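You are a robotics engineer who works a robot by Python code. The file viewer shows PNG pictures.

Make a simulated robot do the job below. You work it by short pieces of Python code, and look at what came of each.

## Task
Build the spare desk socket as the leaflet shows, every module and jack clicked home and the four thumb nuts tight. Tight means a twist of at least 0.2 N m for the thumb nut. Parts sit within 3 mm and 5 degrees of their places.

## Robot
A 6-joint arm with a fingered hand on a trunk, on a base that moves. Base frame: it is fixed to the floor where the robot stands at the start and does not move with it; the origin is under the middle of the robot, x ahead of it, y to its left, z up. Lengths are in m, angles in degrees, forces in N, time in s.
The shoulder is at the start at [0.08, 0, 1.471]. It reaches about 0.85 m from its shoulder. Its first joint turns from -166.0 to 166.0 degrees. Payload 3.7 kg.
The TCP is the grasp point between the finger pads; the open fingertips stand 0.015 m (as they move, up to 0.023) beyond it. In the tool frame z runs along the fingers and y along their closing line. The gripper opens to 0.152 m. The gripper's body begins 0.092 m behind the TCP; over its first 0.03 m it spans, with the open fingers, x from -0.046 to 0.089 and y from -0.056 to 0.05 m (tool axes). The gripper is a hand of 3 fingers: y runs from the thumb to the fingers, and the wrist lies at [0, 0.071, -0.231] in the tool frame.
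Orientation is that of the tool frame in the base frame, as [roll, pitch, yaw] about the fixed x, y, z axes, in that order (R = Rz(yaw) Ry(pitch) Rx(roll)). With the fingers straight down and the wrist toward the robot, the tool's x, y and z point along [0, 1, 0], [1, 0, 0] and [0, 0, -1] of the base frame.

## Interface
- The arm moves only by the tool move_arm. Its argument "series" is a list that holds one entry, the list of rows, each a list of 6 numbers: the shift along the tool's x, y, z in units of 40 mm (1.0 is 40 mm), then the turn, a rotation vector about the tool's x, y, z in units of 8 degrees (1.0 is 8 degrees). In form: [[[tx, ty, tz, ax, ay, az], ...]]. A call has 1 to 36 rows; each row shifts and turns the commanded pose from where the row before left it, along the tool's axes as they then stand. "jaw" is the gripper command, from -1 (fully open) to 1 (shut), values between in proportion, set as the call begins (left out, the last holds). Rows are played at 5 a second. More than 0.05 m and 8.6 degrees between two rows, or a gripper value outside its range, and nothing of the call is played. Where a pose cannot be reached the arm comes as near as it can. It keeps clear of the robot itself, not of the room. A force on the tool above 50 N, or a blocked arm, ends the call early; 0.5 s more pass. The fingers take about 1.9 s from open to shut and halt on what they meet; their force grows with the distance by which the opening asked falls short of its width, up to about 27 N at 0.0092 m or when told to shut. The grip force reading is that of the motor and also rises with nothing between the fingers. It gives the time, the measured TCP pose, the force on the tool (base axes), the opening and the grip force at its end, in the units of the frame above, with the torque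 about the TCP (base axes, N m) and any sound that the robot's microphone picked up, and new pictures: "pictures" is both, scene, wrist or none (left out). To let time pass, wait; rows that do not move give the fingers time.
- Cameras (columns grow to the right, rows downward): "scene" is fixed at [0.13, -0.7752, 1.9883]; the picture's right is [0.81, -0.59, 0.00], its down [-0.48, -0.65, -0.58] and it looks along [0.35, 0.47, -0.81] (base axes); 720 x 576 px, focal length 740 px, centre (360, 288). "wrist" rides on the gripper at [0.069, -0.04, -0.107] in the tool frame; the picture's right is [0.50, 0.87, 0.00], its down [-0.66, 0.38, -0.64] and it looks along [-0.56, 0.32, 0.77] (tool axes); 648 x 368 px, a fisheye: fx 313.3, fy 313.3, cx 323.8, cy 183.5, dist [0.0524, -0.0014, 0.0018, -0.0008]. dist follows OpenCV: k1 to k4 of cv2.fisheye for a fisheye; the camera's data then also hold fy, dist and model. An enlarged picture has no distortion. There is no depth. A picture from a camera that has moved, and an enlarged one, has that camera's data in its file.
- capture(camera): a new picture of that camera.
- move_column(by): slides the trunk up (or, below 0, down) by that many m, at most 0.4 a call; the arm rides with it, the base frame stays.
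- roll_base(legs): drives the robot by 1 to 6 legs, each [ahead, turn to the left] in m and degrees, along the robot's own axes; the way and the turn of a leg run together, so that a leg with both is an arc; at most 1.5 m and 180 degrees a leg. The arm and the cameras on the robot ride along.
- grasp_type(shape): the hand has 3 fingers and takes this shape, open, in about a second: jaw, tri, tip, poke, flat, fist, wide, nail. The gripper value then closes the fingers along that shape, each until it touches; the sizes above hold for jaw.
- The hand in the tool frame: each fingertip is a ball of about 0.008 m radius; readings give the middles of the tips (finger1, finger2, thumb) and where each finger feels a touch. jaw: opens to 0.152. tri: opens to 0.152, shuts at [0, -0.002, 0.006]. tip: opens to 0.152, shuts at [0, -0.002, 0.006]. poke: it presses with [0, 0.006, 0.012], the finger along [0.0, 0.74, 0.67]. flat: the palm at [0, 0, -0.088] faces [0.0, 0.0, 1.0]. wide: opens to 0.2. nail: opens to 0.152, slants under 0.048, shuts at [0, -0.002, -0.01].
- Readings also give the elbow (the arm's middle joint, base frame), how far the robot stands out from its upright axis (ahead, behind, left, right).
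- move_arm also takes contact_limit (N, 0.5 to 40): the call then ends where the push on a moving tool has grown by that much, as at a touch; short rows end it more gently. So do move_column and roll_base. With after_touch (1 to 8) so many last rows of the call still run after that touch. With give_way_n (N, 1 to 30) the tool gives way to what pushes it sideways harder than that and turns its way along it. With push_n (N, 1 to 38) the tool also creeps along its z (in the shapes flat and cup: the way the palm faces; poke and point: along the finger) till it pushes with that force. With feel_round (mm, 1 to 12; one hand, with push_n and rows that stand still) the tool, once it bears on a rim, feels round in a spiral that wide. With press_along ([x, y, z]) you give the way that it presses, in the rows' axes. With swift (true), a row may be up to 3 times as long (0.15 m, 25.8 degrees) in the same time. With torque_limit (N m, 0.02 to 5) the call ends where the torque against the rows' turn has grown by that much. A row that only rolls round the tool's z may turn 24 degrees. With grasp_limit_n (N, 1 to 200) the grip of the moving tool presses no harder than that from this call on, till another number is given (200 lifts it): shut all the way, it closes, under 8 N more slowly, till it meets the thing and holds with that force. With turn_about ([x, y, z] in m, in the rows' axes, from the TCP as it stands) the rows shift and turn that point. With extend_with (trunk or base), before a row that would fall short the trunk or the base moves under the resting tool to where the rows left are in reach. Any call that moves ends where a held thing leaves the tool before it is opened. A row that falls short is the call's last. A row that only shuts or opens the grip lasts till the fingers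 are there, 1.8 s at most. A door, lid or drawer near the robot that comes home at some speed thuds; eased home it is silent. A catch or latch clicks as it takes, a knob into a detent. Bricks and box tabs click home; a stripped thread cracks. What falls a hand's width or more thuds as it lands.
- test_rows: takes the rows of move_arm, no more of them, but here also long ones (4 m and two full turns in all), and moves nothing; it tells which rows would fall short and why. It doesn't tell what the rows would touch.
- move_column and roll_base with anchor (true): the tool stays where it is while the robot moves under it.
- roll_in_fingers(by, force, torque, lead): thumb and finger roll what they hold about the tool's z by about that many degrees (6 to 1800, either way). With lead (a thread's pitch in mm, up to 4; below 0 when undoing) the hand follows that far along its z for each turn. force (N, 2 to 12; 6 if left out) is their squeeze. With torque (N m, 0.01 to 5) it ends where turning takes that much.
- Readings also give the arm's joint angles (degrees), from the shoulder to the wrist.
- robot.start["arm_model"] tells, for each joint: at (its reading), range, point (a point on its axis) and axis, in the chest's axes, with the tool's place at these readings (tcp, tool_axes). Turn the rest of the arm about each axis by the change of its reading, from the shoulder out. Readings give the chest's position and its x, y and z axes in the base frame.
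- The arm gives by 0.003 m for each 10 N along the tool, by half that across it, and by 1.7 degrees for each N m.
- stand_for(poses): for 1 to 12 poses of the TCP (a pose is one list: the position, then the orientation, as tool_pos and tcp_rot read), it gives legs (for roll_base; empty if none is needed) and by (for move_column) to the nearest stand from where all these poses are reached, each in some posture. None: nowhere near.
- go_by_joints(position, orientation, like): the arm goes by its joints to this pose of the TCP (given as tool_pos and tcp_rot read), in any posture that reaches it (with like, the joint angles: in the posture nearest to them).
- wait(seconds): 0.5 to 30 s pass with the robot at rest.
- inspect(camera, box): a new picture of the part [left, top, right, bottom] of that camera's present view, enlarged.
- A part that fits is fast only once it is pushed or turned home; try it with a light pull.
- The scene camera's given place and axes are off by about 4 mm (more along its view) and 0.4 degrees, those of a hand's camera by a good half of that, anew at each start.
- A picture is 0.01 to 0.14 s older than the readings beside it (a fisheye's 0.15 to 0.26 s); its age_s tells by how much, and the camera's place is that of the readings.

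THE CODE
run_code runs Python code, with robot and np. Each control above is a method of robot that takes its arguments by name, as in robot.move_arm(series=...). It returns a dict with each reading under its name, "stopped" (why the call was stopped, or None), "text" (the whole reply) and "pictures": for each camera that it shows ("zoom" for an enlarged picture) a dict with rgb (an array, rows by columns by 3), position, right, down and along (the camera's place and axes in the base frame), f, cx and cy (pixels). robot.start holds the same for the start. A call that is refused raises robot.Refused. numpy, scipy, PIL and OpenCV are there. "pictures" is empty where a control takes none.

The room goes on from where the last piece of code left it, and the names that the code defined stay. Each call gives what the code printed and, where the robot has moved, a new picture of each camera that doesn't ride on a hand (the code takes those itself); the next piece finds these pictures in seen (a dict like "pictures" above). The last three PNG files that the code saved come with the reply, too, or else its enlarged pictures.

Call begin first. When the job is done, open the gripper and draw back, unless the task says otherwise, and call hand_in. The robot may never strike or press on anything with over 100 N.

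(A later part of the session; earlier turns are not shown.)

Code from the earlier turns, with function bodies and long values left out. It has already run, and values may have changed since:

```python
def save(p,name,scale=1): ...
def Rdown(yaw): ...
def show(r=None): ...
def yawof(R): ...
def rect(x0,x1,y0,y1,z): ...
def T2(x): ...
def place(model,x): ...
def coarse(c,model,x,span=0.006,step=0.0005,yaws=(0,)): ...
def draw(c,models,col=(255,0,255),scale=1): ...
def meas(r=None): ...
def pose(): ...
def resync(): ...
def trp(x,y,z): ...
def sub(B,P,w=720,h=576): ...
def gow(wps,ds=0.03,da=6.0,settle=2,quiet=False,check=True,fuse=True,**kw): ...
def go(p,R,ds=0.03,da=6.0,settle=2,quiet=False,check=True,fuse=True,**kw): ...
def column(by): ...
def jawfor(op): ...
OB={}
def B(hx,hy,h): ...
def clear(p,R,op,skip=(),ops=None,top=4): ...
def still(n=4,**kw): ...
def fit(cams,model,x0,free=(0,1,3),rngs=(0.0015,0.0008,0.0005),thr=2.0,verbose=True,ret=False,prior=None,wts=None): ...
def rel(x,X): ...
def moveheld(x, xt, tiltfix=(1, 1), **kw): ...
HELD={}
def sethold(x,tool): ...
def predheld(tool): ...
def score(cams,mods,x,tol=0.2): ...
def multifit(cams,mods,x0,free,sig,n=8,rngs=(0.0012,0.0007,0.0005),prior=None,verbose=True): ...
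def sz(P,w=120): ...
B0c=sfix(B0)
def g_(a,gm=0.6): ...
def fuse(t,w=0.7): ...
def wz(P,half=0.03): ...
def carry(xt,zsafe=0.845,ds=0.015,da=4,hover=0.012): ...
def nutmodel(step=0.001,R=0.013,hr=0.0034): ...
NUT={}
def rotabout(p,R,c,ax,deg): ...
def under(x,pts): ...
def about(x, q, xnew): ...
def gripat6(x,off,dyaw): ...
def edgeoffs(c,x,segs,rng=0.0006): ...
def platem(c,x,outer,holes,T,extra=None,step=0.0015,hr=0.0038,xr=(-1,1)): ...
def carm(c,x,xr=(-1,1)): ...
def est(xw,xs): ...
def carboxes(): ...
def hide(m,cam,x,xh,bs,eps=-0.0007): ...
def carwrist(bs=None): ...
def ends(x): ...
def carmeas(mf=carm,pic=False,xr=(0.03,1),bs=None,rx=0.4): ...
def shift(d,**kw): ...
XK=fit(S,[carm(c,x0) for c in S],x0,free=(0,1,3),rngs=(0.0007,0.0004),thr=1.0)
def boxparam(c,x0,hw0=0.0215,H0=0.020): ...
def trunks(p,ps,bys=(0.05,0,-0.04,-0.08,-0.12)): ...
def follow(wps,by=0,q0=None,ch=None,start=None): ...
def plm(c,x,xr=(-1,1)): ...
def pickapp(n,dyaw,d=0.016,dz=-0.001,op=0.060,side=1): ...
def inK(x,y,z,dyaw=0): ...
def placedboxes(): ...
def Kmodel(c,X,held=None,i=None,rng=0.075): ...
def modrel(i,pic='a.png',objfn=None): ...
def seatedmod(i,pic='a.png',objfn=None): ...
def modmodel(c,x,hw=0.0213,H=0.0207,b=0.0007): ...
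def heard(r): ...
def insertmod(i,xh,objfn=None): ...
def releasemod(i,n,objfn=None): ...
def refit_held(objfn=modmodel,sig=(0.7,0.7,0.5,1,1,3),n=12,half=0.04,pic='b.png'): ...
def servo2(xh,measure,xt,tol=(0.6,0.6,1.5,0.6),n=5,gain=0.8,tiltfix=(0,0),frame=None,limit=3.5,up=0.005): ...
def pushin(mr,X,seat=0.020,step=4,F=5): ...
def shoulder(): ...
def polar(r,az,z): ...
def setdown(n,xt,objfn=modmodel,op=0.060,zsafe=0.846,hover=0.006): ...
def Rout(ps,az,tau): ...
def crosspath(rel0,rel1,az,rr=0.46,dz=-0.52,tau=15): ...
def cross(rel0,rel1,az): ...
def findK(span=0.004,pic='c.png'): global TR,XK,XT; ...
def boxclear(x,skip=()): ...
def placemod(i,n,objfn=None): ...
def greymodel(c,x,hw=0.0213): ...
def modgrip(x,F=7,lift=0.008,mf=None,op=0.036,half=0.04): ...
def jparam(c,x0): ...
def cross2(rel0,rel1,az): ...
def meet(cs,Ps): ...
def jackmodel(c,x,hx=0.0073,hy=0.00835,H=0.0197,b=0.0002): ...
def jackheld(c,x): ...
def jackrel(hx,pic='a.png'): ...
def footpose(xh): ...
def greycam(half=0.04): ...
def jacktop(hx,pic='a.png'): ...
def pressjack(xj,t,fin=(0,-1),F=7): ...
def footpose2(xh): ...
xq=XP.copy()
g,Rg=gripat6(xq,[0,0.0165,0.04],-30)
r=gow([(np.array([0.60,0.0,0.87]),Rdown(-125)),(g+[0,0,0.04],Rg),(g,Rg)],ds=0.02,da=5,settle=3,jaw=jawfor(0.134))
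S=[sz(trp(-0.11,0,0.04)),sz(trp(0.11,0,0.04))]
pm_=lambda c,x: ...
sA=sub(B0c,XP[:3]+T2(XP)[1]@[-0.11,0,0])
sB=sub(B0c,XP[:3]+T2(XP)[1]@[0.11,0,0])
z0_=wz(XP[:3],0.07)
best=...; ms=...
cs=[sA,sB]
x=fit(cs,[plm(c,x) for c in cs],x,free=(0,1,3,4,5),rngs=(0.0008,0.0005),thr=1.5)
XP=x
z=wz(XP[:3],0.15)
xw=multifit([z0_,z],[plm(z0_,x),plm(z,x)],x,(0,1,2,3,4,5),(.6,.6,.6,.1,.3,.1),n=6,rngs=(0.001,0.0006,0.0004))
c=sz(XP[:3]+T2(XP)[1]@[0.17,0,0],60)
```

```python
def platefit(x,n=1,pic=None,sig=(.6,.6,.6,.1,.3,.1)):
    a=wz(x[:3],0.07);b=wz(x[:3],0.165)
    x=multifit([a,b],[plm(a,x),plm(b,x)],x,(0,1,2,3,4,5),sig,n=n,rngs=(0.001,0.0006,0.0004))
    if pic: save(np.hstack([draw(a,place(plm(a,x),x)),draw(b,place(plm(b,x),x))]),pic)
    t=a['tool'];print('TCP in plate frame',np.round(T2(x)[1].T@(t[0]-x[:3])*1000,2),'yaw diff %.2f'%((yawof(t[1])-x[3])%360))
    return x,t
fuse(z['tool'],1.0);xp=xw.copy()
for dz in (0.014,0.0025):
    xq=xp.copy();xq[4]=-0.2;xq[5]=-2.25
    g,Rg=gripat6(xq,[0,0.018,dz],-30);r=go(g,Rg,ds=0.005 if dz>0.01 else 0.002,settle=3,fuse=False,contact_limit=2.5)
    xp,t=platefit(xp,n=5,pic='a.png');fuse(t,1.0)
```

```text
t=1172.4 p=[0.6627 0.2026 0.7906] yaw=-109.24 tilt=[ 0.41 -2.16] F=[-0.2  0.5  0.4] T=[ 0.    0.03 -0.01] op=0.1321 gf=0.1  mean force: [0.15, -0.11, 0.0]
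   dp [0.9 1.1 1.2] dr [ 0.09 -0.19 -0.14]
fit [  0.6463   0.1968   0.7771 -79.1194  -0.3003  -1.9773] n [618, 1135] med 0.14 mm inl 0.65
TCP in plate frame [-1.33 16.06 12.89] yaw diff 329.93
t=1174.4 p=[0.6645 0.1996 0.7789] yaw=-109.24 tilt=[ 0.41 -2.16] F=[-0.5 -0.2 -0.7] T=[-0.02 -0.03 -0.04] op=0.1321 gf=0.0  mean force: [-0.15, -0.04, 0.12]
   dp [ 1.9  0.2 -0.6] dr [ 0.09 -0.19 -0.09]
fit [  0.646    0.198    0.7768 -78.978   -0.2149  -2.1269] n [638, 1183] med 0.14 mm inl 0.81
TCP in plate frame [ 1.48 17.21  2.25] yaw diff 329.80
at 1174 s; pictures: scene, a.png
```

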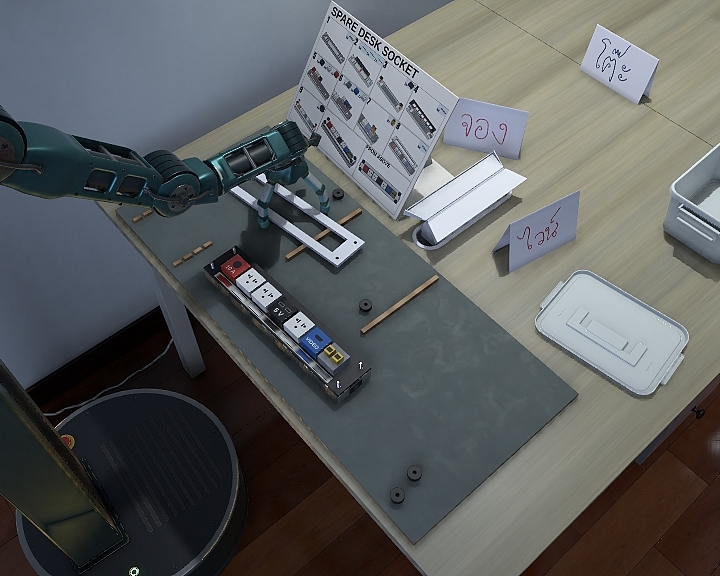

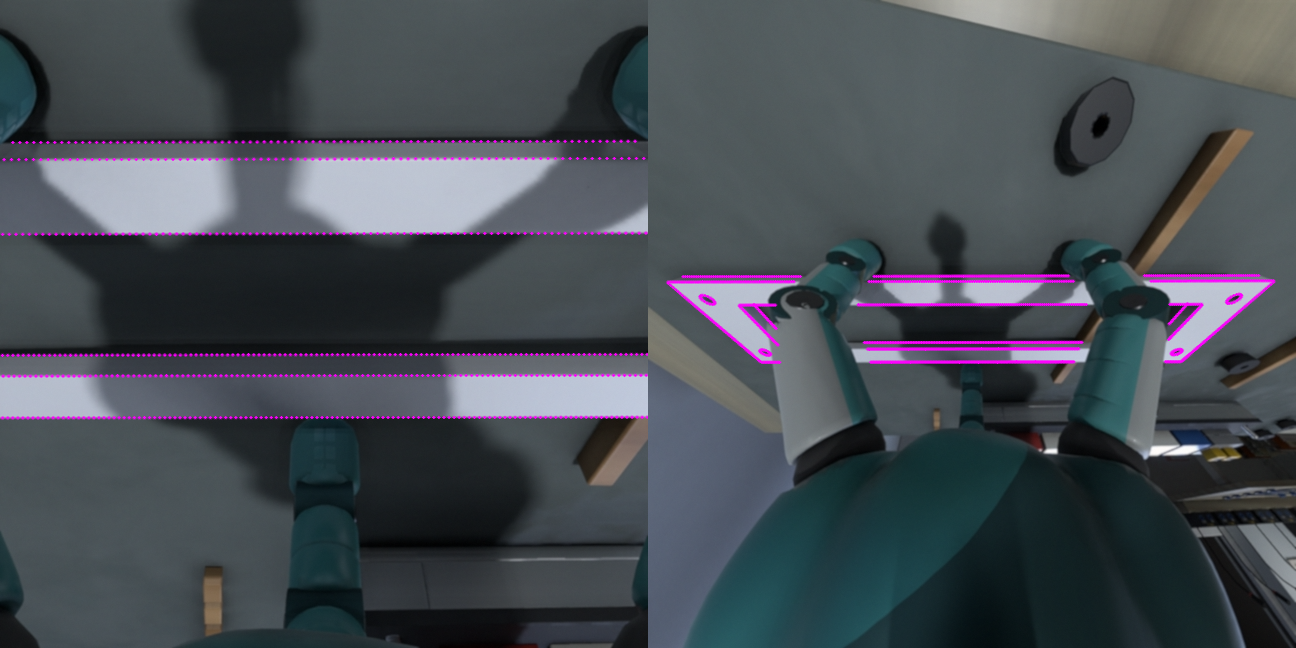

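```python
r=still(9,jaw=jawfor(0.095),grasp_limit_n=9);print(r['fingertips'])
xp,t=platefit(xp,n=8,sig=(2,.5,.6,.3,.3,.1));sethold(xp,t);fuse(t,1.0)
p,R=pose();r=go(p+[0,0,0.005],R,ds=0.0015,settle=4,fuse=False);print(r['fingertips'])
xp,t=platefit(predheld(meas()),n=4,pic='a.png')
```

```text
t=1176.8 p=[0.6647 0.1995 0.779 ] yaw=-109.13 tilt=[ 0.1  -2.15] F=[ 1.  -0.5  1.4] T=[ 0.   -0.01  0.02] op=0.1057 gf=9.1  mean force: [0.26, -0.2, 0.37] | touch: [[0.044, 0.0309, 0.0059], [-0.0523, 0.0311, 0.006], [-0.0056, -0.056, 0.0049]]
   dp [ 1.5 -0.4 -0.1] dr [-0.01  0.34  0.04]
[[0.0493, 0.028, 0.0058], [-0.0584, 0.0328, 0.006], [-0.0001, -0.0587, 0.007]]
fit [  0.6453   0.2002   0.7766 -79.2963  -0.2205  -2.2556] n [563, 1199] med 0.14 mm inl 0.70
TCP in plate frame [ 4.05 18.3   2.3 ] yaw diff 330.18
t=1178.5 p=[0.6628 0.2011 0.7823] yaw=-109.13 tilt=[ 0.07 -2.25] F=[-0.2 -0.2 -0.6] T=[ 0.04 -0.04  0.  ] op=0.1056 gf=9.2  mean force: [-0.38, 0.07, -1.46] | touch: [[0.0443, 0.0305, 0.0058], [-0.0528, 0.0312, 0.0061], [-0.0067, -0.0565, 0.0052]]
   dp [-1.2  1.4 -1.7] dr [-0.05  0.01 -0.01]
[[0.0493, 0.028, 0.0058], [-0.0584, 0.0328, 0.006], [-0.0001, -0.0587, 0.007]]
fit [  0.6431   0.2017   0.7799 -79.2911  -0.3264  -2.368 ] n [556, 1199] med 0.14 mm inl 0.74
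TCP in plate frame [ 4.14 18.46  2.71] yaw diff 330.19
at 1179 s; pictures: scene, a.png
```

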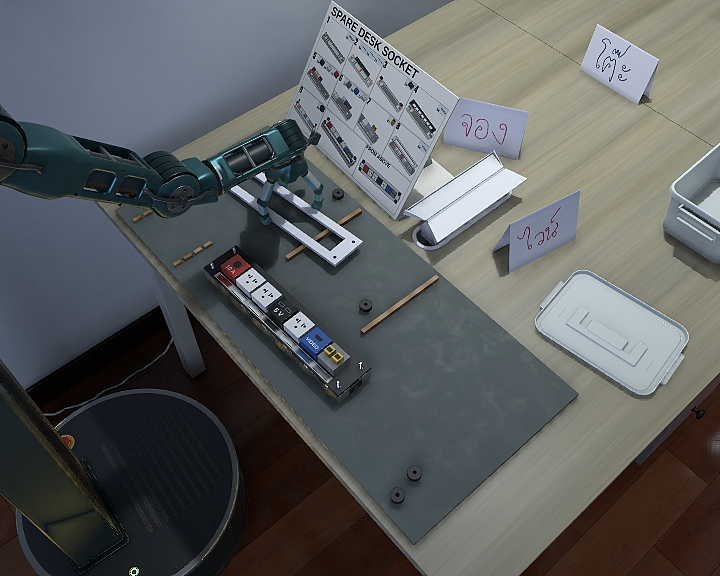

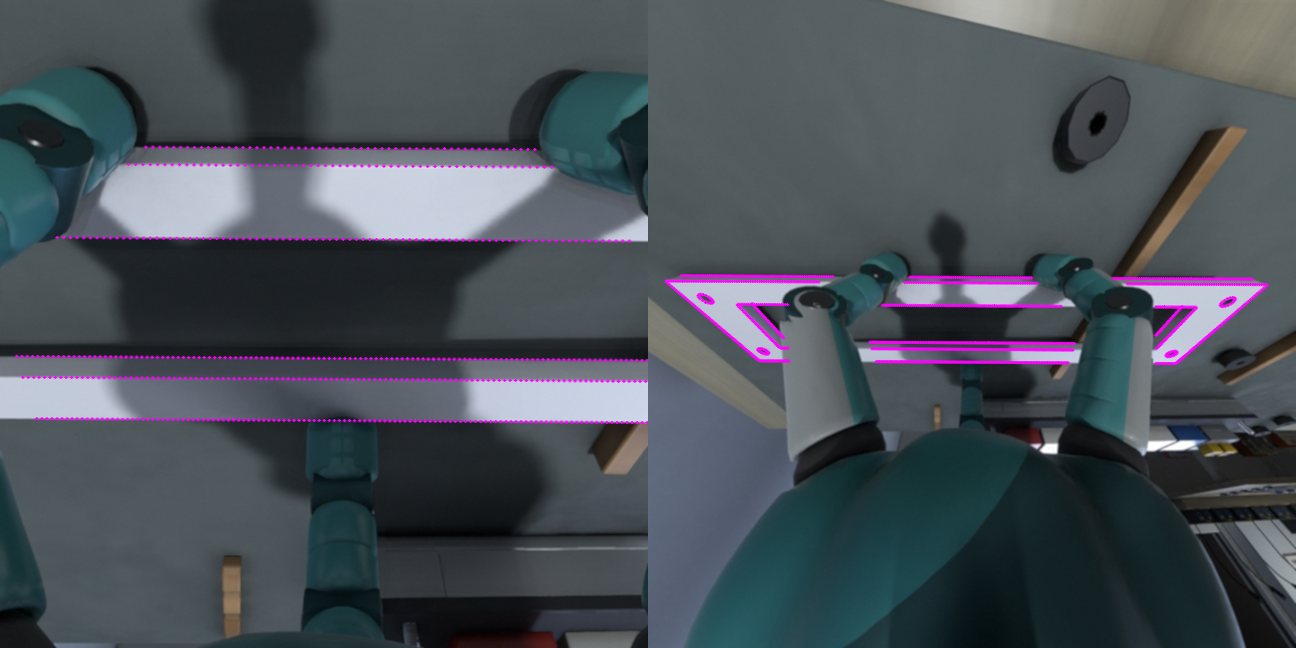

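```python
print(xp,t)
print(pose())
```

```text
[  0.6431   0.2017   0.7799 -79.2911  -0.3264  -2.368 ] (array([0.662 , 0.2012, 0.7827]), array([[ 0.945 , -0.327 ,  0.001 ],
       [-0.3267, -0.9443, -0.0386],
       [ 0.0135,  0.0362, -0.9993]]))
(array([0.664 , 0.1997, 0.784 ]), array([[ 0.9449, -0.3273,  0.0015],
       [-0.327 , -0.9442, -0.0384],
       [ 0.0139,  0.0358, -0.9993]]))
at 1179 s; pictures: none, as the robot has not moved
```

```python
resync();sethold(xp,t);fuse(t,1.0)
p,R=pose()
r=go(p+[0,0,0.03],R,ds=0.005,settle=1,contact_limit=4)
x=predheld(pose());print(x)
xt=x.copy();xt[4]=0;xt[5]=0;xt[2]+=0.03
moveheld(x,xt,ds=0.008,da=1.0)
xp,t=platefit(predheld(meas()),pic='a.png');sethold(xp,t)
xt=inK(0,0,0.045)
p,R=pose();x=predheld((p,R));Rt=Rdown(yawof(R)+((xt[3]-x[3]+180)%360-180));pt=xt[:3]-Rt@HELD['p']
print(pt,yawof(Rt))
for by in (0,0.03,0.05,0.07):
    print(by,follow([(np.r_[p[:2],max(0.865,p[2]+by)],yawof(R)),(np.r_[pt[:2],0.865],yawof(Rt)),(pt,yawof(Rt)),(pt-[0,0,0.04],yawof(Rt))],by))
```

```text
t=1180.2 p=[0.663  0.2001 0.8146] yaw=-109.13 tilt=[ 0.07 -2.25] F=[-0.7  0.  -1.9] T=[ 0.01 -0.04  0.01] op=0.1056 gf=8.8  touch: [[0.0437, 0.0308, 0.0066], [-0.053, 0.0302, 0.0054], [-0.0058, -0.0562, 0.0045]]
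   dp [ 1.  -1.1  1.9] dr [-0.03 -0.01 -0.03]
[  0.6437   0.2011   0.8111 -79.3082  -0.3214  -2.3889]
t=1181.9 p=[0.6621 0.2016 0.8431] yaw=-109.10 tilt=[-0.09  0.03] F=[-0.4  0.3 -1.8] T=[ 0.02 -0.02 -0.03] op=0.1055 gf=8.5  mean force: [-0.08, 0.18, -1.54] | touch: [[0.0445, 0.0307, 0.0057], [-0.0531, 0.0306, 0.0052], [-0.0057, -0.0551, 0.0048]]
   dp [-0.5  1.2 -0.7] dr [-0.14  0.03  0.  ]
fit [  0.6426   0.2008   0.84   -79.4261  -0.1143  -0.0015] n [530, 1157] med 0.12 mm inl 0.81
TCP in plate frame [ 3.22 18.37  2.65] yaw diff 330.34
[ 0.5042 -0.0507  0.8419] -112.31759093164469
0 [(0.0, [-5, 35, 68, 36, -85, 117]), (1.7, [32, 16, 99, 44, -115, 100]), (0.0, [32, 15, 95, 43, -112, 96]), (0.0, [32, 14, 88, 41, -106, 90])]
0.03 [(0.0, [-5, 35, 63, 36, -81, 114]), (0.0, [32, 15, 94, 43, -111, 95]), (0.0, [32, 15, 90, 42, -107, 92]), (0.0, [32, 14, 81, 40, -101, 86])]
0.05 [(0.0, [-5, 35, 63, 36, -81, 114]), (0.0, [32, 15, 90, 42, -108, 92]), (0.0, [32, 14, 86, 41, -104, 89]), (0.0, [32, 15, 77, 40, -97, 83])]
0.07 [(0.0, [-5, 35, 63, 36, -81, 114]), (0.0, [32, 14, 86, 41, -105, 89]), (0.0, [32, 14, 81, 40, -101, 86]), (0.0, [32, 15, 71, 39, -94, 80])]
at 1182 s; pictures: scene, a.png
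```

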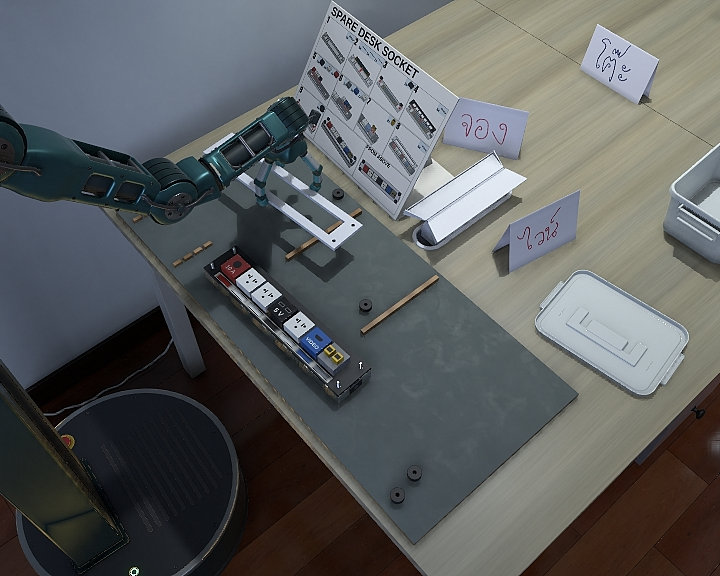

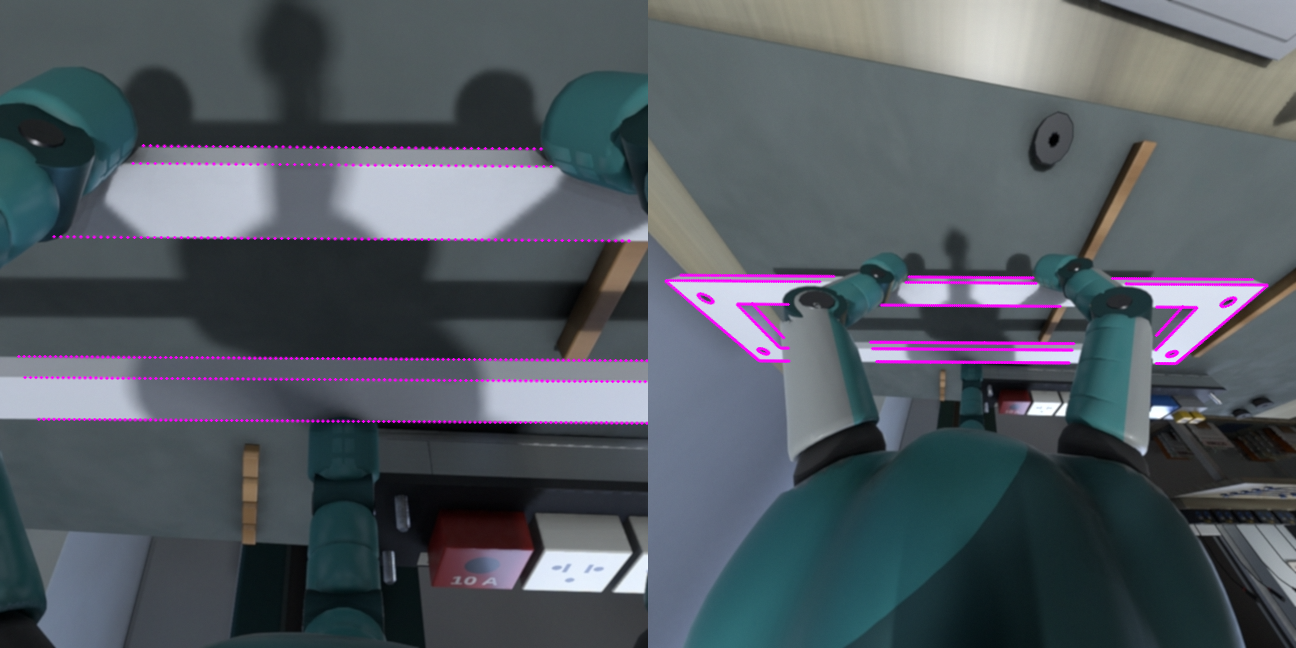

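```python
findK(pic=None)
column(0.035)
xp,t=platefit(predheld(meas()));sethold(xp,t);fuse(t,0.7)
xt=inK(0,0,0.045)
r=carry(xt,zsafe=0.87,ds=0.012,da=3,hover=0.004)
xp,t=platefit(predheld(meas()),pic='a.png');sethold(xp,t)
print(np.round(ends(xp),2))
S=[sz(trp(-0.15,0,0.05)),sz(trp(0.15,0,0.05))]
save(np.hstack([draw(dict(c,rgb=g_(c['rgb'],0.8)),[place(plm(c,xp),xp)]) for c in S]),'b.png')
```

```text
fit [  0.4856  -0.0499   0.7943 -82.6616   0.       0.    ] n [677, 732] med 0.10 mm inl 0.93
moved [ 0. -0.  0.] 0.0
t=1183.0 p=[0.6632 0.2001 0.8788] yaw=-109.00 tilt=[-0. -0.] F=[-0.4 -0.4 -1.1] T=[ 0.   -0.02  0.01] op=0.1055 gf=8.7  touch: [[0.0445, 0.0312, 0.0062], [-0.0533, 0.0306, 0.0055], [-0.006, -0.0555, 0.0047]]
fit [  0.6438   0.2004   0.8757 -79.338   -0.1153   0.0007] n [534, 1161] med 0.12 mm inl 0.80
TCP in plate frame [ 3.31 18.47  2.78] yaw diff 330.34
t=1190.8 p=[ 0.5043 -0.0509  0.8447] yaw=-112.50 tilt=[-0.09  0.04] F=[ 0.5 -0.3 -0.7] T=[-0.01 -0.01  0.02] op=0.1050 gf=9.1  mean force: [0.07, 0.36, -2.15] | touch: [[0.0437, 0.0305, 0.0059], [-0.0535, 0.0313, 0.0068], [-0.0062, -0.0554, 0.0051]]
   dp [-0.  -0.1 -1.4] dr [ 0.04  0.09 -0.18]
fit [  0.4851  -0.0501   0.842  -83.0065  -0.2443   0.0767] n [540, 1164] med 0.13 mm inl 0.72
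TCP in plate frame [ 2.67 18.62  2.92] yaw diff 330.48
[[-0.22  1.46 73.94]
 [-0.23 -1.02 73.45]]
at 1191 s; pictures: scene, a.png, b.png
```

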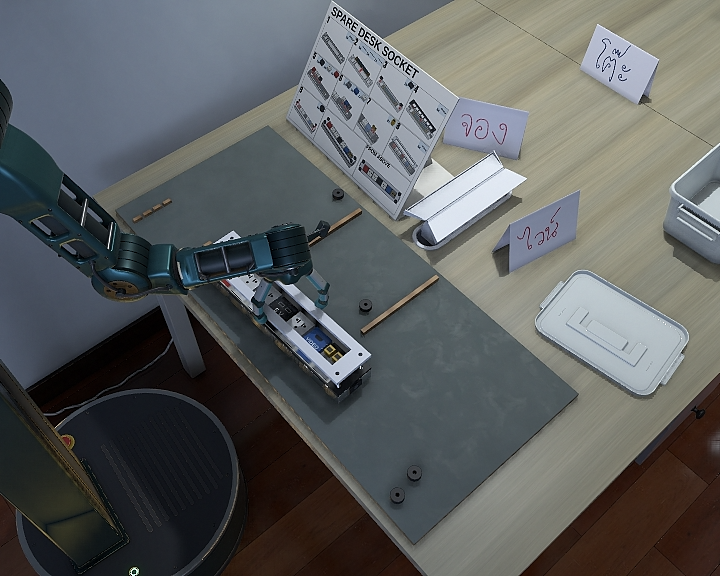

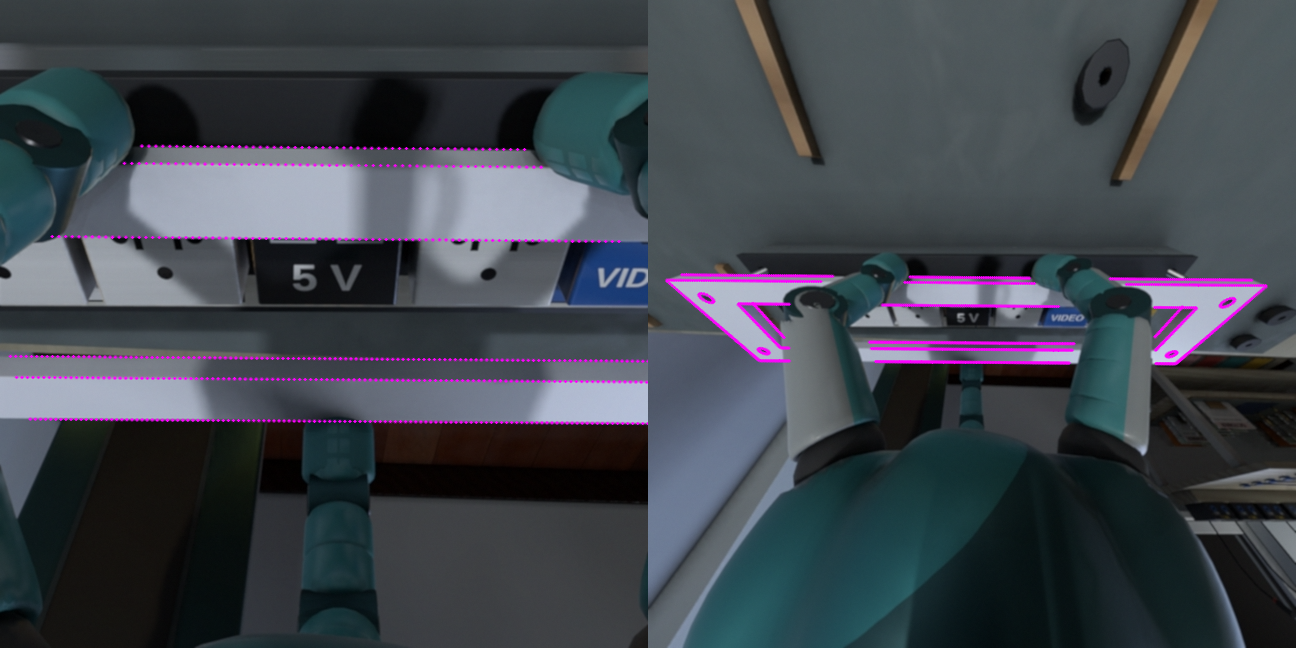

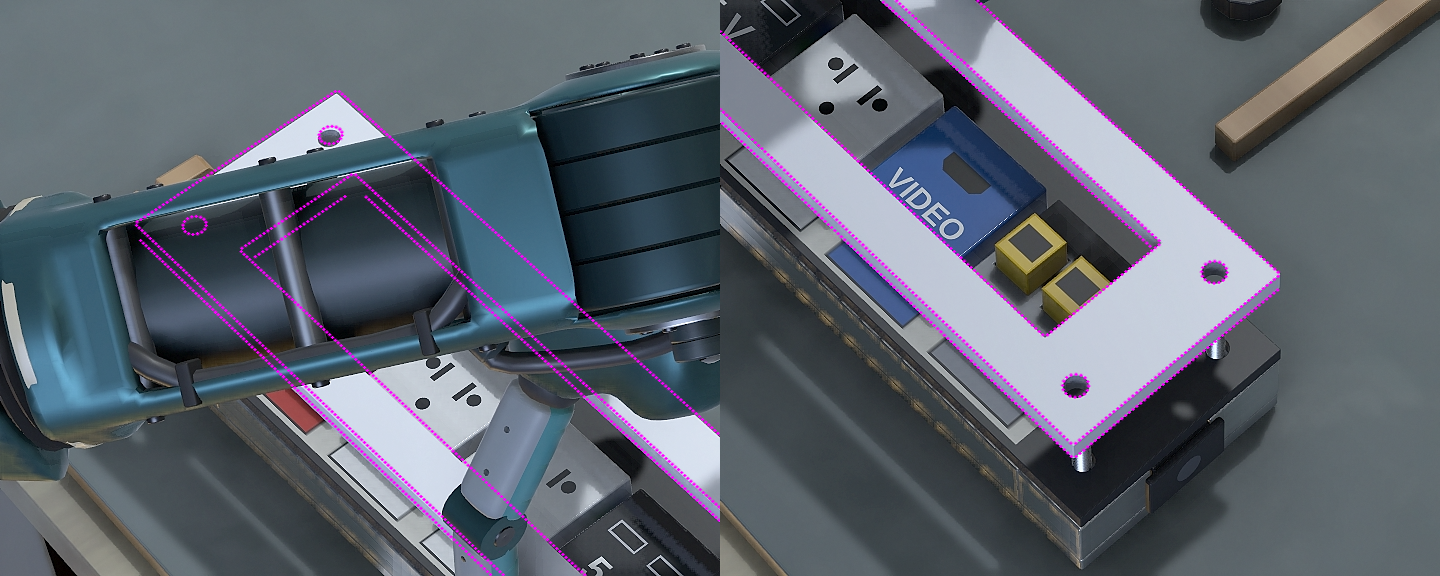

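```python
def endsK(x):
    o,R=T2(x);O,RK=T2(XK);return np.array([RK.T@(o+R@[s*0.1855,0,0]-O)*1000-[s*185.5,0,0] for s in (-1,1)])
def plmeas(pic=None):
    xw,t=platefit(predheld(meas()));sethold(xw,t)
    S=[sz(trp(-0.15,0,0.04)),sz(trp(0.15,0,0.04))]
    ms=[]
    m=plm(S[0],xw);k=(m[0][:,0]<-0.175)&(m[0][:,1]>0.005);ms.append((m[0][k],m[1][k]))
    ms.append(plm(S[1],xw,(0.07,1)))
    xs=multifit(S,ms,xw,(0,1,3),(0.6,0.6,0.15),n=5,rngs=(0.001,0.0006,0.0004),verbose=False)
    print('wrist',np.round(endsK(xw),2).tolist(),'scene',np.round(endsK(xs),2).tolist())
    if pic: save(np.hstack([draw(dict(c,rgb=g_(c['rgb'],0.8)),[place(m,xs)]) for c,m in zip(S,ms)]),pic)
    x=xs.copy();x[:4]=0.65*xs[:4]+0.35*xw[:4]
    return x
xh=plmeas()
xh,ok=servo2(xh,plmeas,inK(0,0,0.033),tol=(0.5,0.5,1.5,0.1),n=3,gain=0.9,frame=XK,limit=2.5,up=0.004)
xh=plmeas('b.png');show()
```

```text
fit [  0.4851  -0.0501   0.842  -83.007   -0.2444   0.0786] n [540, 1159] med 0.13 mm inl 0.73
TCP in plate frame [ 2.65 18.62  2.91] yaw diff 330.48
wrist [[0.16, 0.58, 47.95], [0.15, -1.66, 47.44]] scene [[0.19, -0.53, 47.95], [0.19, -1.74, 47.44]]
fit [  0.4856  -0.0503   0.828  -82.4054  -0.1736   0.0082] n [527, 1149] med 0.13 mm inl 0.72
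TCP in plate frame [ 2.91 18.6   2.91] yaw diff 330.46
wrist [[0.44, -0.89, 33.77], [0.44, 0.77, 33.72]] scene [[0.73, -0.83, 33.77], [0.72, 1.03, 33.72]]
fit [  0.4852  -0.0484   0.8272 -82.91    -0.141   -0.0146] n [528, 1143] med 0.13 mm inl 0.73
TCP in plate frame [ 2.8  18.61  2.91] yaw diff 330.48
wrist [[-1.52, 0.66, 32.86], [-1.52, -0.94, 32.95]] scene [[0.15, 0.74, 32.86], [0.14, -0.76, 32.95]]
fit [  0.4853  -0.05     0.8262 -82.5373  -0.1241   0.0232] n [523, 1157] med 0.14 mm inl 0.73
TCP in plate frame [ 2.64 18.62  2.91] yaw diff 330.49
wrist [[0.05, -0.64, 31.96], [0.05, 0.16, 31.81]] scene [[-0.02, -1.07, 31.96], [-0.02, 0.64, 31.81]]
servo err [ 0.   -0.22 -1.12  0.21]
fit [  0.4853  -0.0499   0.8262 -82.5339  -0.1344   0.0161] n [522, 1154] med 0.13 mm inl 0.72
TCP in plate frame [ 2.69 18.62  2.91] yaw diff 330.49
wrist [[0.01, -0.65, 31.93], [0.0, 0.18, 31.83]] scene [[-0.01, -1.06, 31.93], [-0.01, 0.63, 31.83]]
t=1197.8 p=[ 0.5049 -0.0495  0.8292] yaw=-112.10 tilt=[-0.09  0.04] F=[ 0.1 -0.1 -0.5] T=[-0.01 -0.05 -0.01] op=0.1050 gf=8.9  mean force: [0.25, 0.35, -2.01] | touch: [[0.0435, 0.0307, 0.0058], [-0.0532, 0.031, 0.0057], [-0.0059, -0.0548, 0.0045]]
at 1198 s; pictures: scene, b.png
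```

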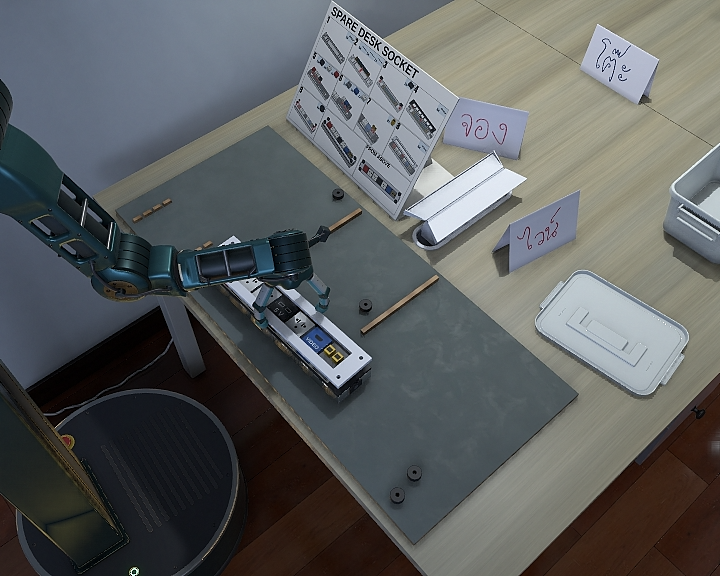

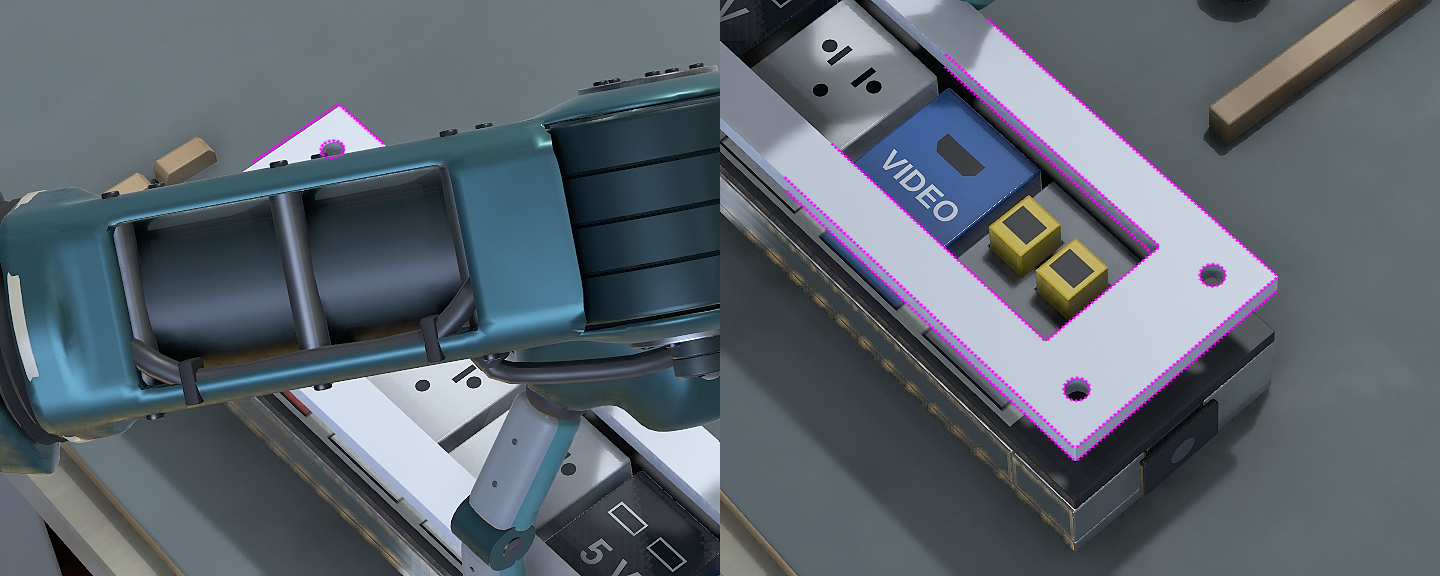

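```python
xt=xh.copy();xt[3]-=0.17;xt[2]-=0.0065
moveheld(xh,xt,tiltfix=(0,0),ds=0.001,contact_limit=2.0,settle=3)
xh=plmeas('b.png')
```

```text
t=1200.0 p=[ 0.5052 -0.0495  0.8242] yaw=-112.10 tilt=[-0.09  0.04] F=[-0.6  0.6 -1. ] T=[ 0.01 -0.06 -0.02] op=0.1050 gf=9.3  mean force: [0.06, 0.12, -1.6] | touch: [[0.043, 0.0311, 0.0055], [-0.0532, 0.0306, 0.0064], [-0.006, -0.0545, 0.0054]]
   dp [0.  0.9 0.7] dr [0.02 0.04 0.29]
fit [  0.4859  -0.0479   0.821  -82.4189  -0.0454  -0.247 ] n [551, 1145] med 0.16 mm inl 0.67
TCP in plate frame [ 4.31 18.58  2.87] yaw diff 330.36
wrist [[-1.91, -0.24, 25.89], [-1.91, 1.34, 27.49]] scene [[-2.78, -0.65, 25.89], [-2.78, 0.34, 27.49]]
at 1200 s; pictures: scene, b.png
```

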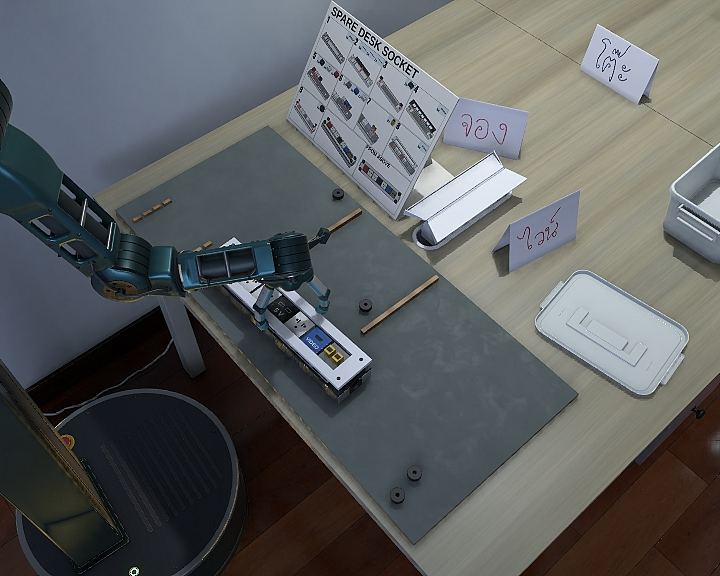

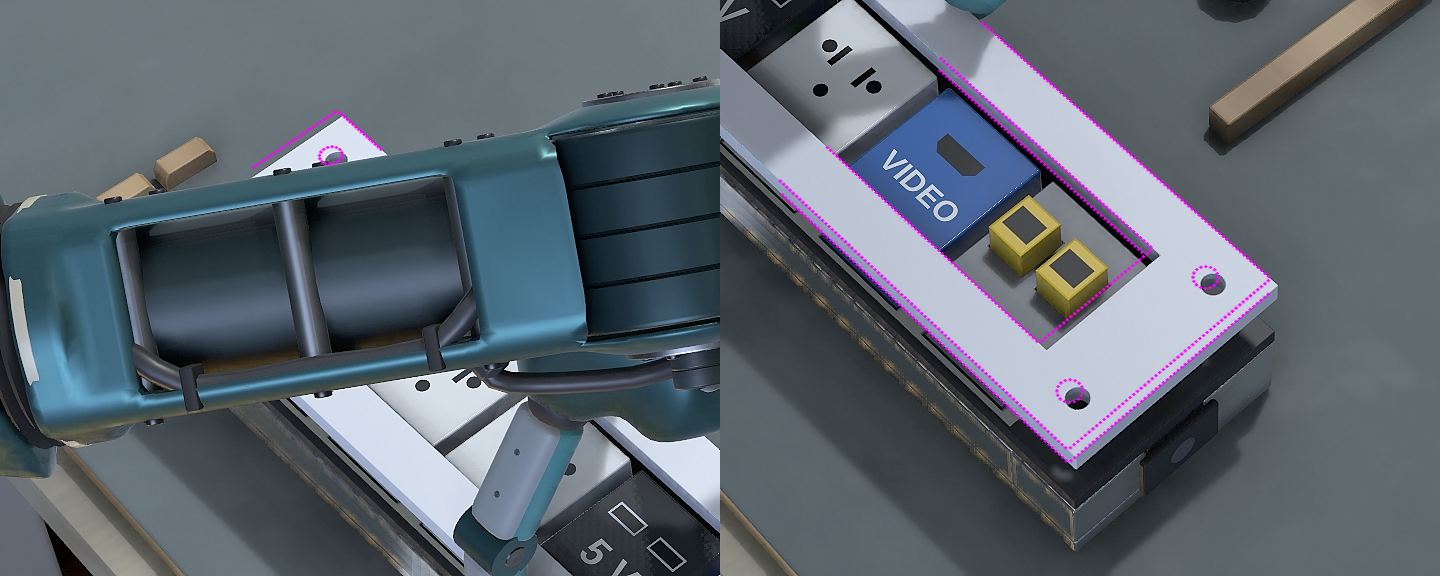

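```python
def plmeas(pic=None,n=5):
    xw,t=platefit(predheld(meas()),n=n,sig=(1,1,.6,.1,.3,.1));sethold(xw,t)
    S=[sz(trp(-0.15,0,0.04)),sz(trp(0.15,0,0.04))]
    ms=[]
    m=plm(S[0],xw);k=(m[0][:,0]<-0.188)&(m[0][:,1]>0.005);ms.append((m[0][k],m[1][k]))
    ms.append(plm(S[1],xw,(0.07,1)))
    x0=coarse(S[1],ms[1],xw,0.004,0.0003)
    xs=multifit(S,ms,x0,(0,1,3),(0.6,0.6,0.15),n=5,rngs=(0.001,0.0006,0.0004),verbose=False)
    print('wrist',np.round(endsK(xw),2).tolist(),'scene',np.round(endsK(xs),2).tolist())
    if pic: save(np.hstack([draw(dict(c,rgb=g_(c['rgb'],0.8)),[place(m,xs)]) for c,m in zip(S,ms)]),pic)
    x=xs.copy();x[:4]=0.65*xs[:4]+0.35*xw[:4]
    return x
xh=plmeas('b.png',n=10)
```

```text
fit [  0.4859  -0.048    0.821  -82.4213  -0.0348  -0.2451] n [545, 1139] med 0.16 mm inl 0.68
TCP in plate frame [ 4.29 18.57  2.87] yaw diff 330.37
wrist [[-1.89, -0.23, 25.89], [-1.9, 1.33, 27.48]] scene [[0.44, -0.64, 25.89], [0.44, 0.36, 27.48]]
at 1200 s; pictures: b.png
```

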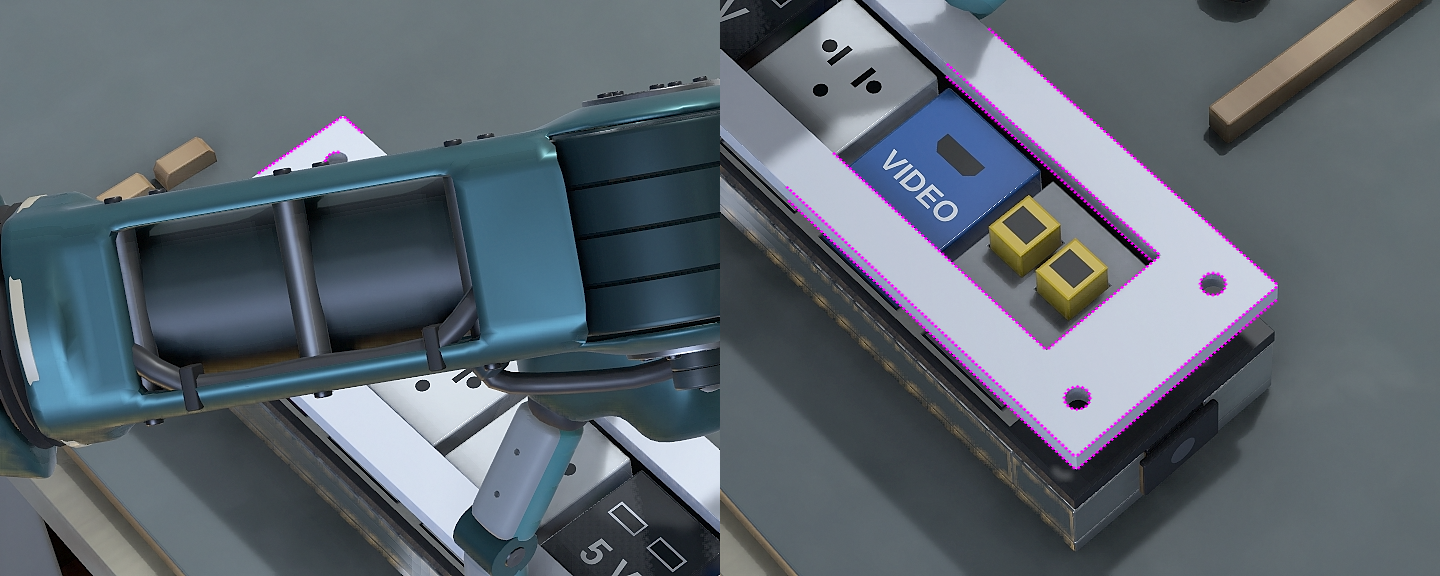

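```python
r=shift([0,-0.2,-8],ds=0.0008,contact_limit=1.5,settle=3,quiet=False)
xh=plmeas('b.png',n=6)
```

```text
t=1203.0 p=[ 0.5049 -0.0496  0.8159] yaw=-112.50 tilt=[-0.09  0.58] F=[-0.6  0.5 -1.9] T=[ 0.   -0.02  0.05] op=0.1050 gf=9.0  mean force: [-0.11, -0.06, -1.55] | touch: [[0.0426, 0.032, 0.0056], [-0.0544, 0.0312, 0.0062], [-0.0054, -0.0551, 0.006]]
   dp [-0.1  0.8  0.4] dr [ 0.55  0.03 -0.11]
fit [  0.4847  -0.0493   0.8129 -82.895   -0.1629   0.1743] n [443, 1073] med 0.14 mm inl 0.72
TCP in plate frame [ 2.63 18.84  3.05] yaw diff 330.40
wrist [[-0.7, -0.03, 19.16], [-0.7, -1.54, 18.03]] scene [[-0.54, -0.47, 19.16], [-0.54, -0.46, 18.03]]
at 1203 s; pictures: scene, b.png
```

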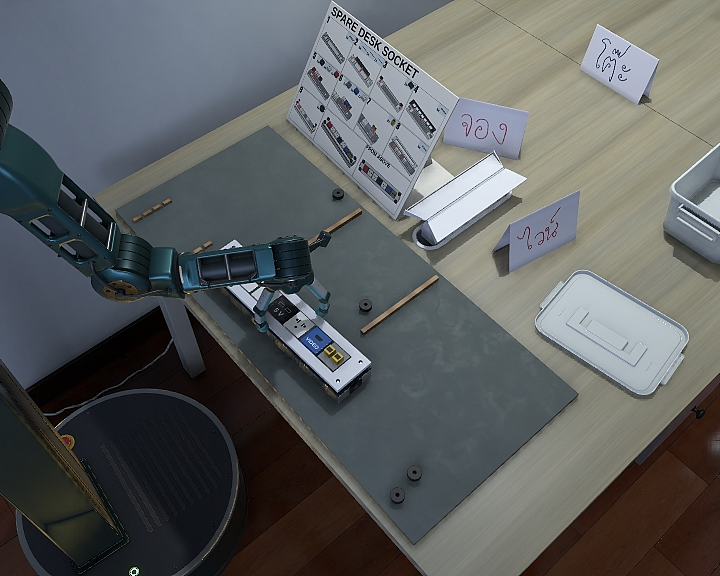

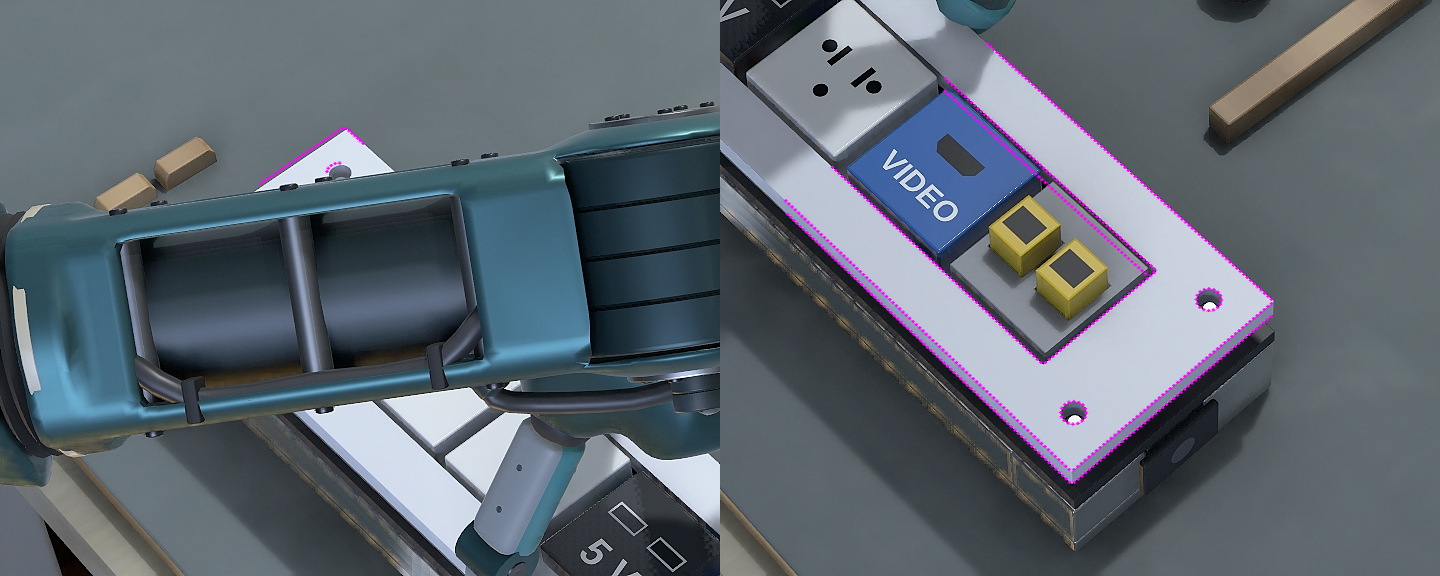

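```python
r=shift([0,0,-7],ds=0.0008,contact_limit=2,settle=3,quiet=False)
if not r['stopped']:
    r=shift([0,0,-6],ds=0.0006,contact_limit=2.5,settle=3,quiet=False)
r=still(4)
xh=plmeas('b.png',n=6)
```

```text
t=1205.6 p=[ 0.5044 -0.0502  0.8114] yaw=-112.30 tilt=[-0.24  0.21] F=[-0.9 -0.1 -1.5] T=[-0.04  0.    0.06] op=0.1049 gf=8.3  mean force: [-0.81, -0.09, -1.64] | touch: [[0.0432, 0.0312, 0.0064], [-0.0539, 0.0306, 0.0061], [-0.0056, -0.055, 0.0048]]
   dp [-0.6  0.2  2.9] dr [0.18 0.18 0.09]
t=1208.0 p=[ 0.5056 -0.0499  0.8054] yaw=-112.30 tilt=[-0.24  0.21] F=[-0.7  0.5 -1.7] T=[ 0.01 -0.09  0.05] op=0.1048 gf=9.3 STOP:stopped in row 9: the force on the tool changed by as much as was asked; the commanded pose now lies on the row's line, as far along as the tool got touch: [[0.0424, 0.0308, 0.0062], [-0.0546, 0.0308, 0.0058], [-0.0062, -0.0546, 0.005]] | stopped in row 9: the force on the tool changed by as much as was asked; the commanded pose now lies on the row's line, as far along as the tool got
   (resync) dp [0.6 0.5 2.9]
t=1208.8 p=[ 0.5056 -0.0499  0.8054] yaw=-112.30 tilt=[-0.24  0.21] F=[-0.2 -0.8 -0.5] T=[ 0.07 -0.06  0.08] op=0.1048 gf=8.9  mean force: [-0.08, -0.32, -0.41] | touch: [[0.0431, 0.0302, 0.006], [-0.0539, 0.0308, 0.0059], [-0.0054, -0.0543, 0.0049]]
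   dp [0. 0. 0.] dr [0. 0. 0.]
fit [  0.4852  -0.049    0.803  -82.6946  -0.1842   0.1671] n [330, 930] med 0.13 mm inl 0.75
TCP in plate frame [ 3.11 18.92  2.8 ] yaw diff 330.41
wrist [[-0.98, -0.18, 9.26], [-0.98, -0.39, 8.17]] scene [[0.1, -0.46, 9.26], [0.1, -0.55, 8.17]]
at 1209 s; pictures: scene, b.png
```

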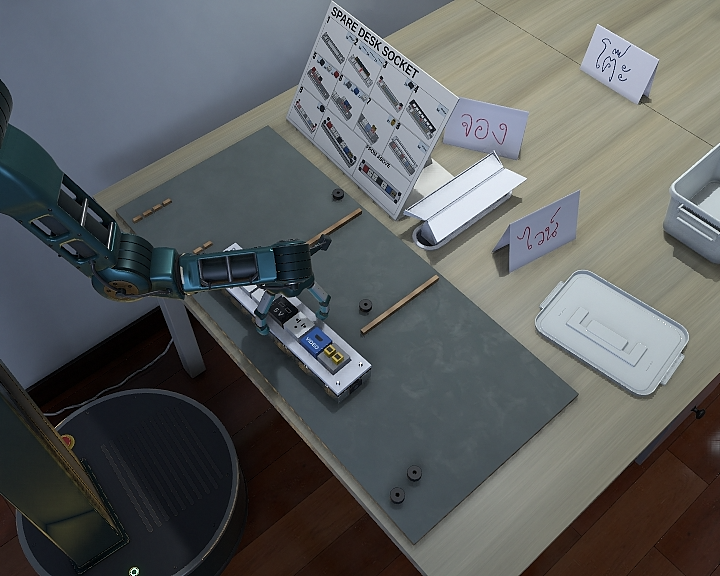

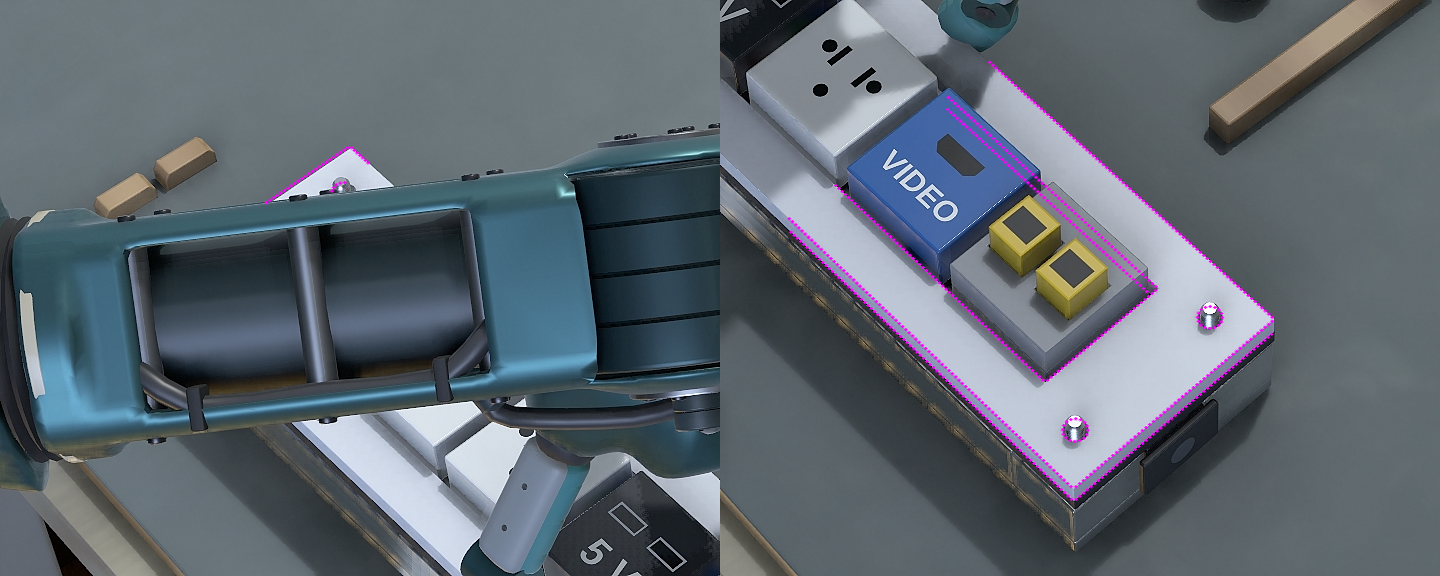

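```python
r=shift([0,0,-1.0],ds=0.0005,contact_limit=2.5,settle=2,quiet=False)
r=still(6,jaw=jawfor(0.132))
p,R=pose()
r=go(p+[0,0,0.06],R,ds=0.006,settle=1,contact_limit=3)
p,R=pose()
print(shoulder())
# next: nut1
for ps in (-100,-120,-140,-160,-180):
    print(ps,follow([(np.r_[NUT['nut1'][:2],0.865],ps),(np.r_[NUT['nut1'][:2],0.765],ps)]))
```

```text
t=1210.1 p=[ 0.5051 -0.0496  0.8056] yaw=-112.40 tilt=[-0.24  0.21] F=[ 0.  -0.1 -1.6] T=[ 0.04 -0.03  0.01] op=0.1043 gf=9.1 STOP:stopped in row 4: the force on the tool changed by as much as was asked; the commanded pose now lies on the row's line, as far along as the tool got mean force: [0.25, -0.22, 1.41] | touch: [[0.0433, 0.0302, 0.0058], [-0.0541, 0.0315, 0.0057], [-0.0065, -0.054, 0.0048]] | stopped in row 4: the force on the tool changed by as much as was asked; the commanded pose now lies on the row's line, as far along as the tool got
   (resync) dp [-0.5  0.3  1.2]
t=1212.3 p=[ 0.5053 -0.0497  0.8054] yaw=-112.40 tilt=[-0.24  0.21] F=[ 0.4  0.  -0.2] T=[ 0.02 -0.01  0.01] op=0.1323 gf=0.1  mean force: [0.0, 0.16, -0.24]
   dp [ 0.2 -0.1 -0.2] dr [0. 0. 0.]
t=1215.1 p=[ 0.5048 -0.0488  0.8645] yaw=-112.40 tilt=[-0.2  0.3] F=[-0.2  0.6 -0.3] T=[-0.04  0.01  0.01] op=0.1323 gf=0.1  
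   dp [-0.3  0.8 -1.1] dr [ 0.09 -0.04 -0.  ]
[0.1552 0.0885 1.3672]
-100 [(0.1, [30, 54, 20, 37, -91, 65]), (134.6, [29, 55, 14, 40, -69, 51])]
-120 [(0.1, [30, 43, 45, 40, -89, 88]), (90.3, [30, 52, 14, 46, -61, 65])]
-140 [(0.0, [30, 36, 58, 38, -80, 108]), (36.8, [30, 48, 14, 49, -53, 81])]
-160 [(0.0, [28, 32, 66, 31, -71, 129]), (0.1, [28, 39, 30, 41, -48, 109])]
-180 [(0.0, [26, 29, 72, 18, -64, 151]), (0.1, [26, 33, 42, 26, -40, 139])]
at 1215 s; pictures: scene
```

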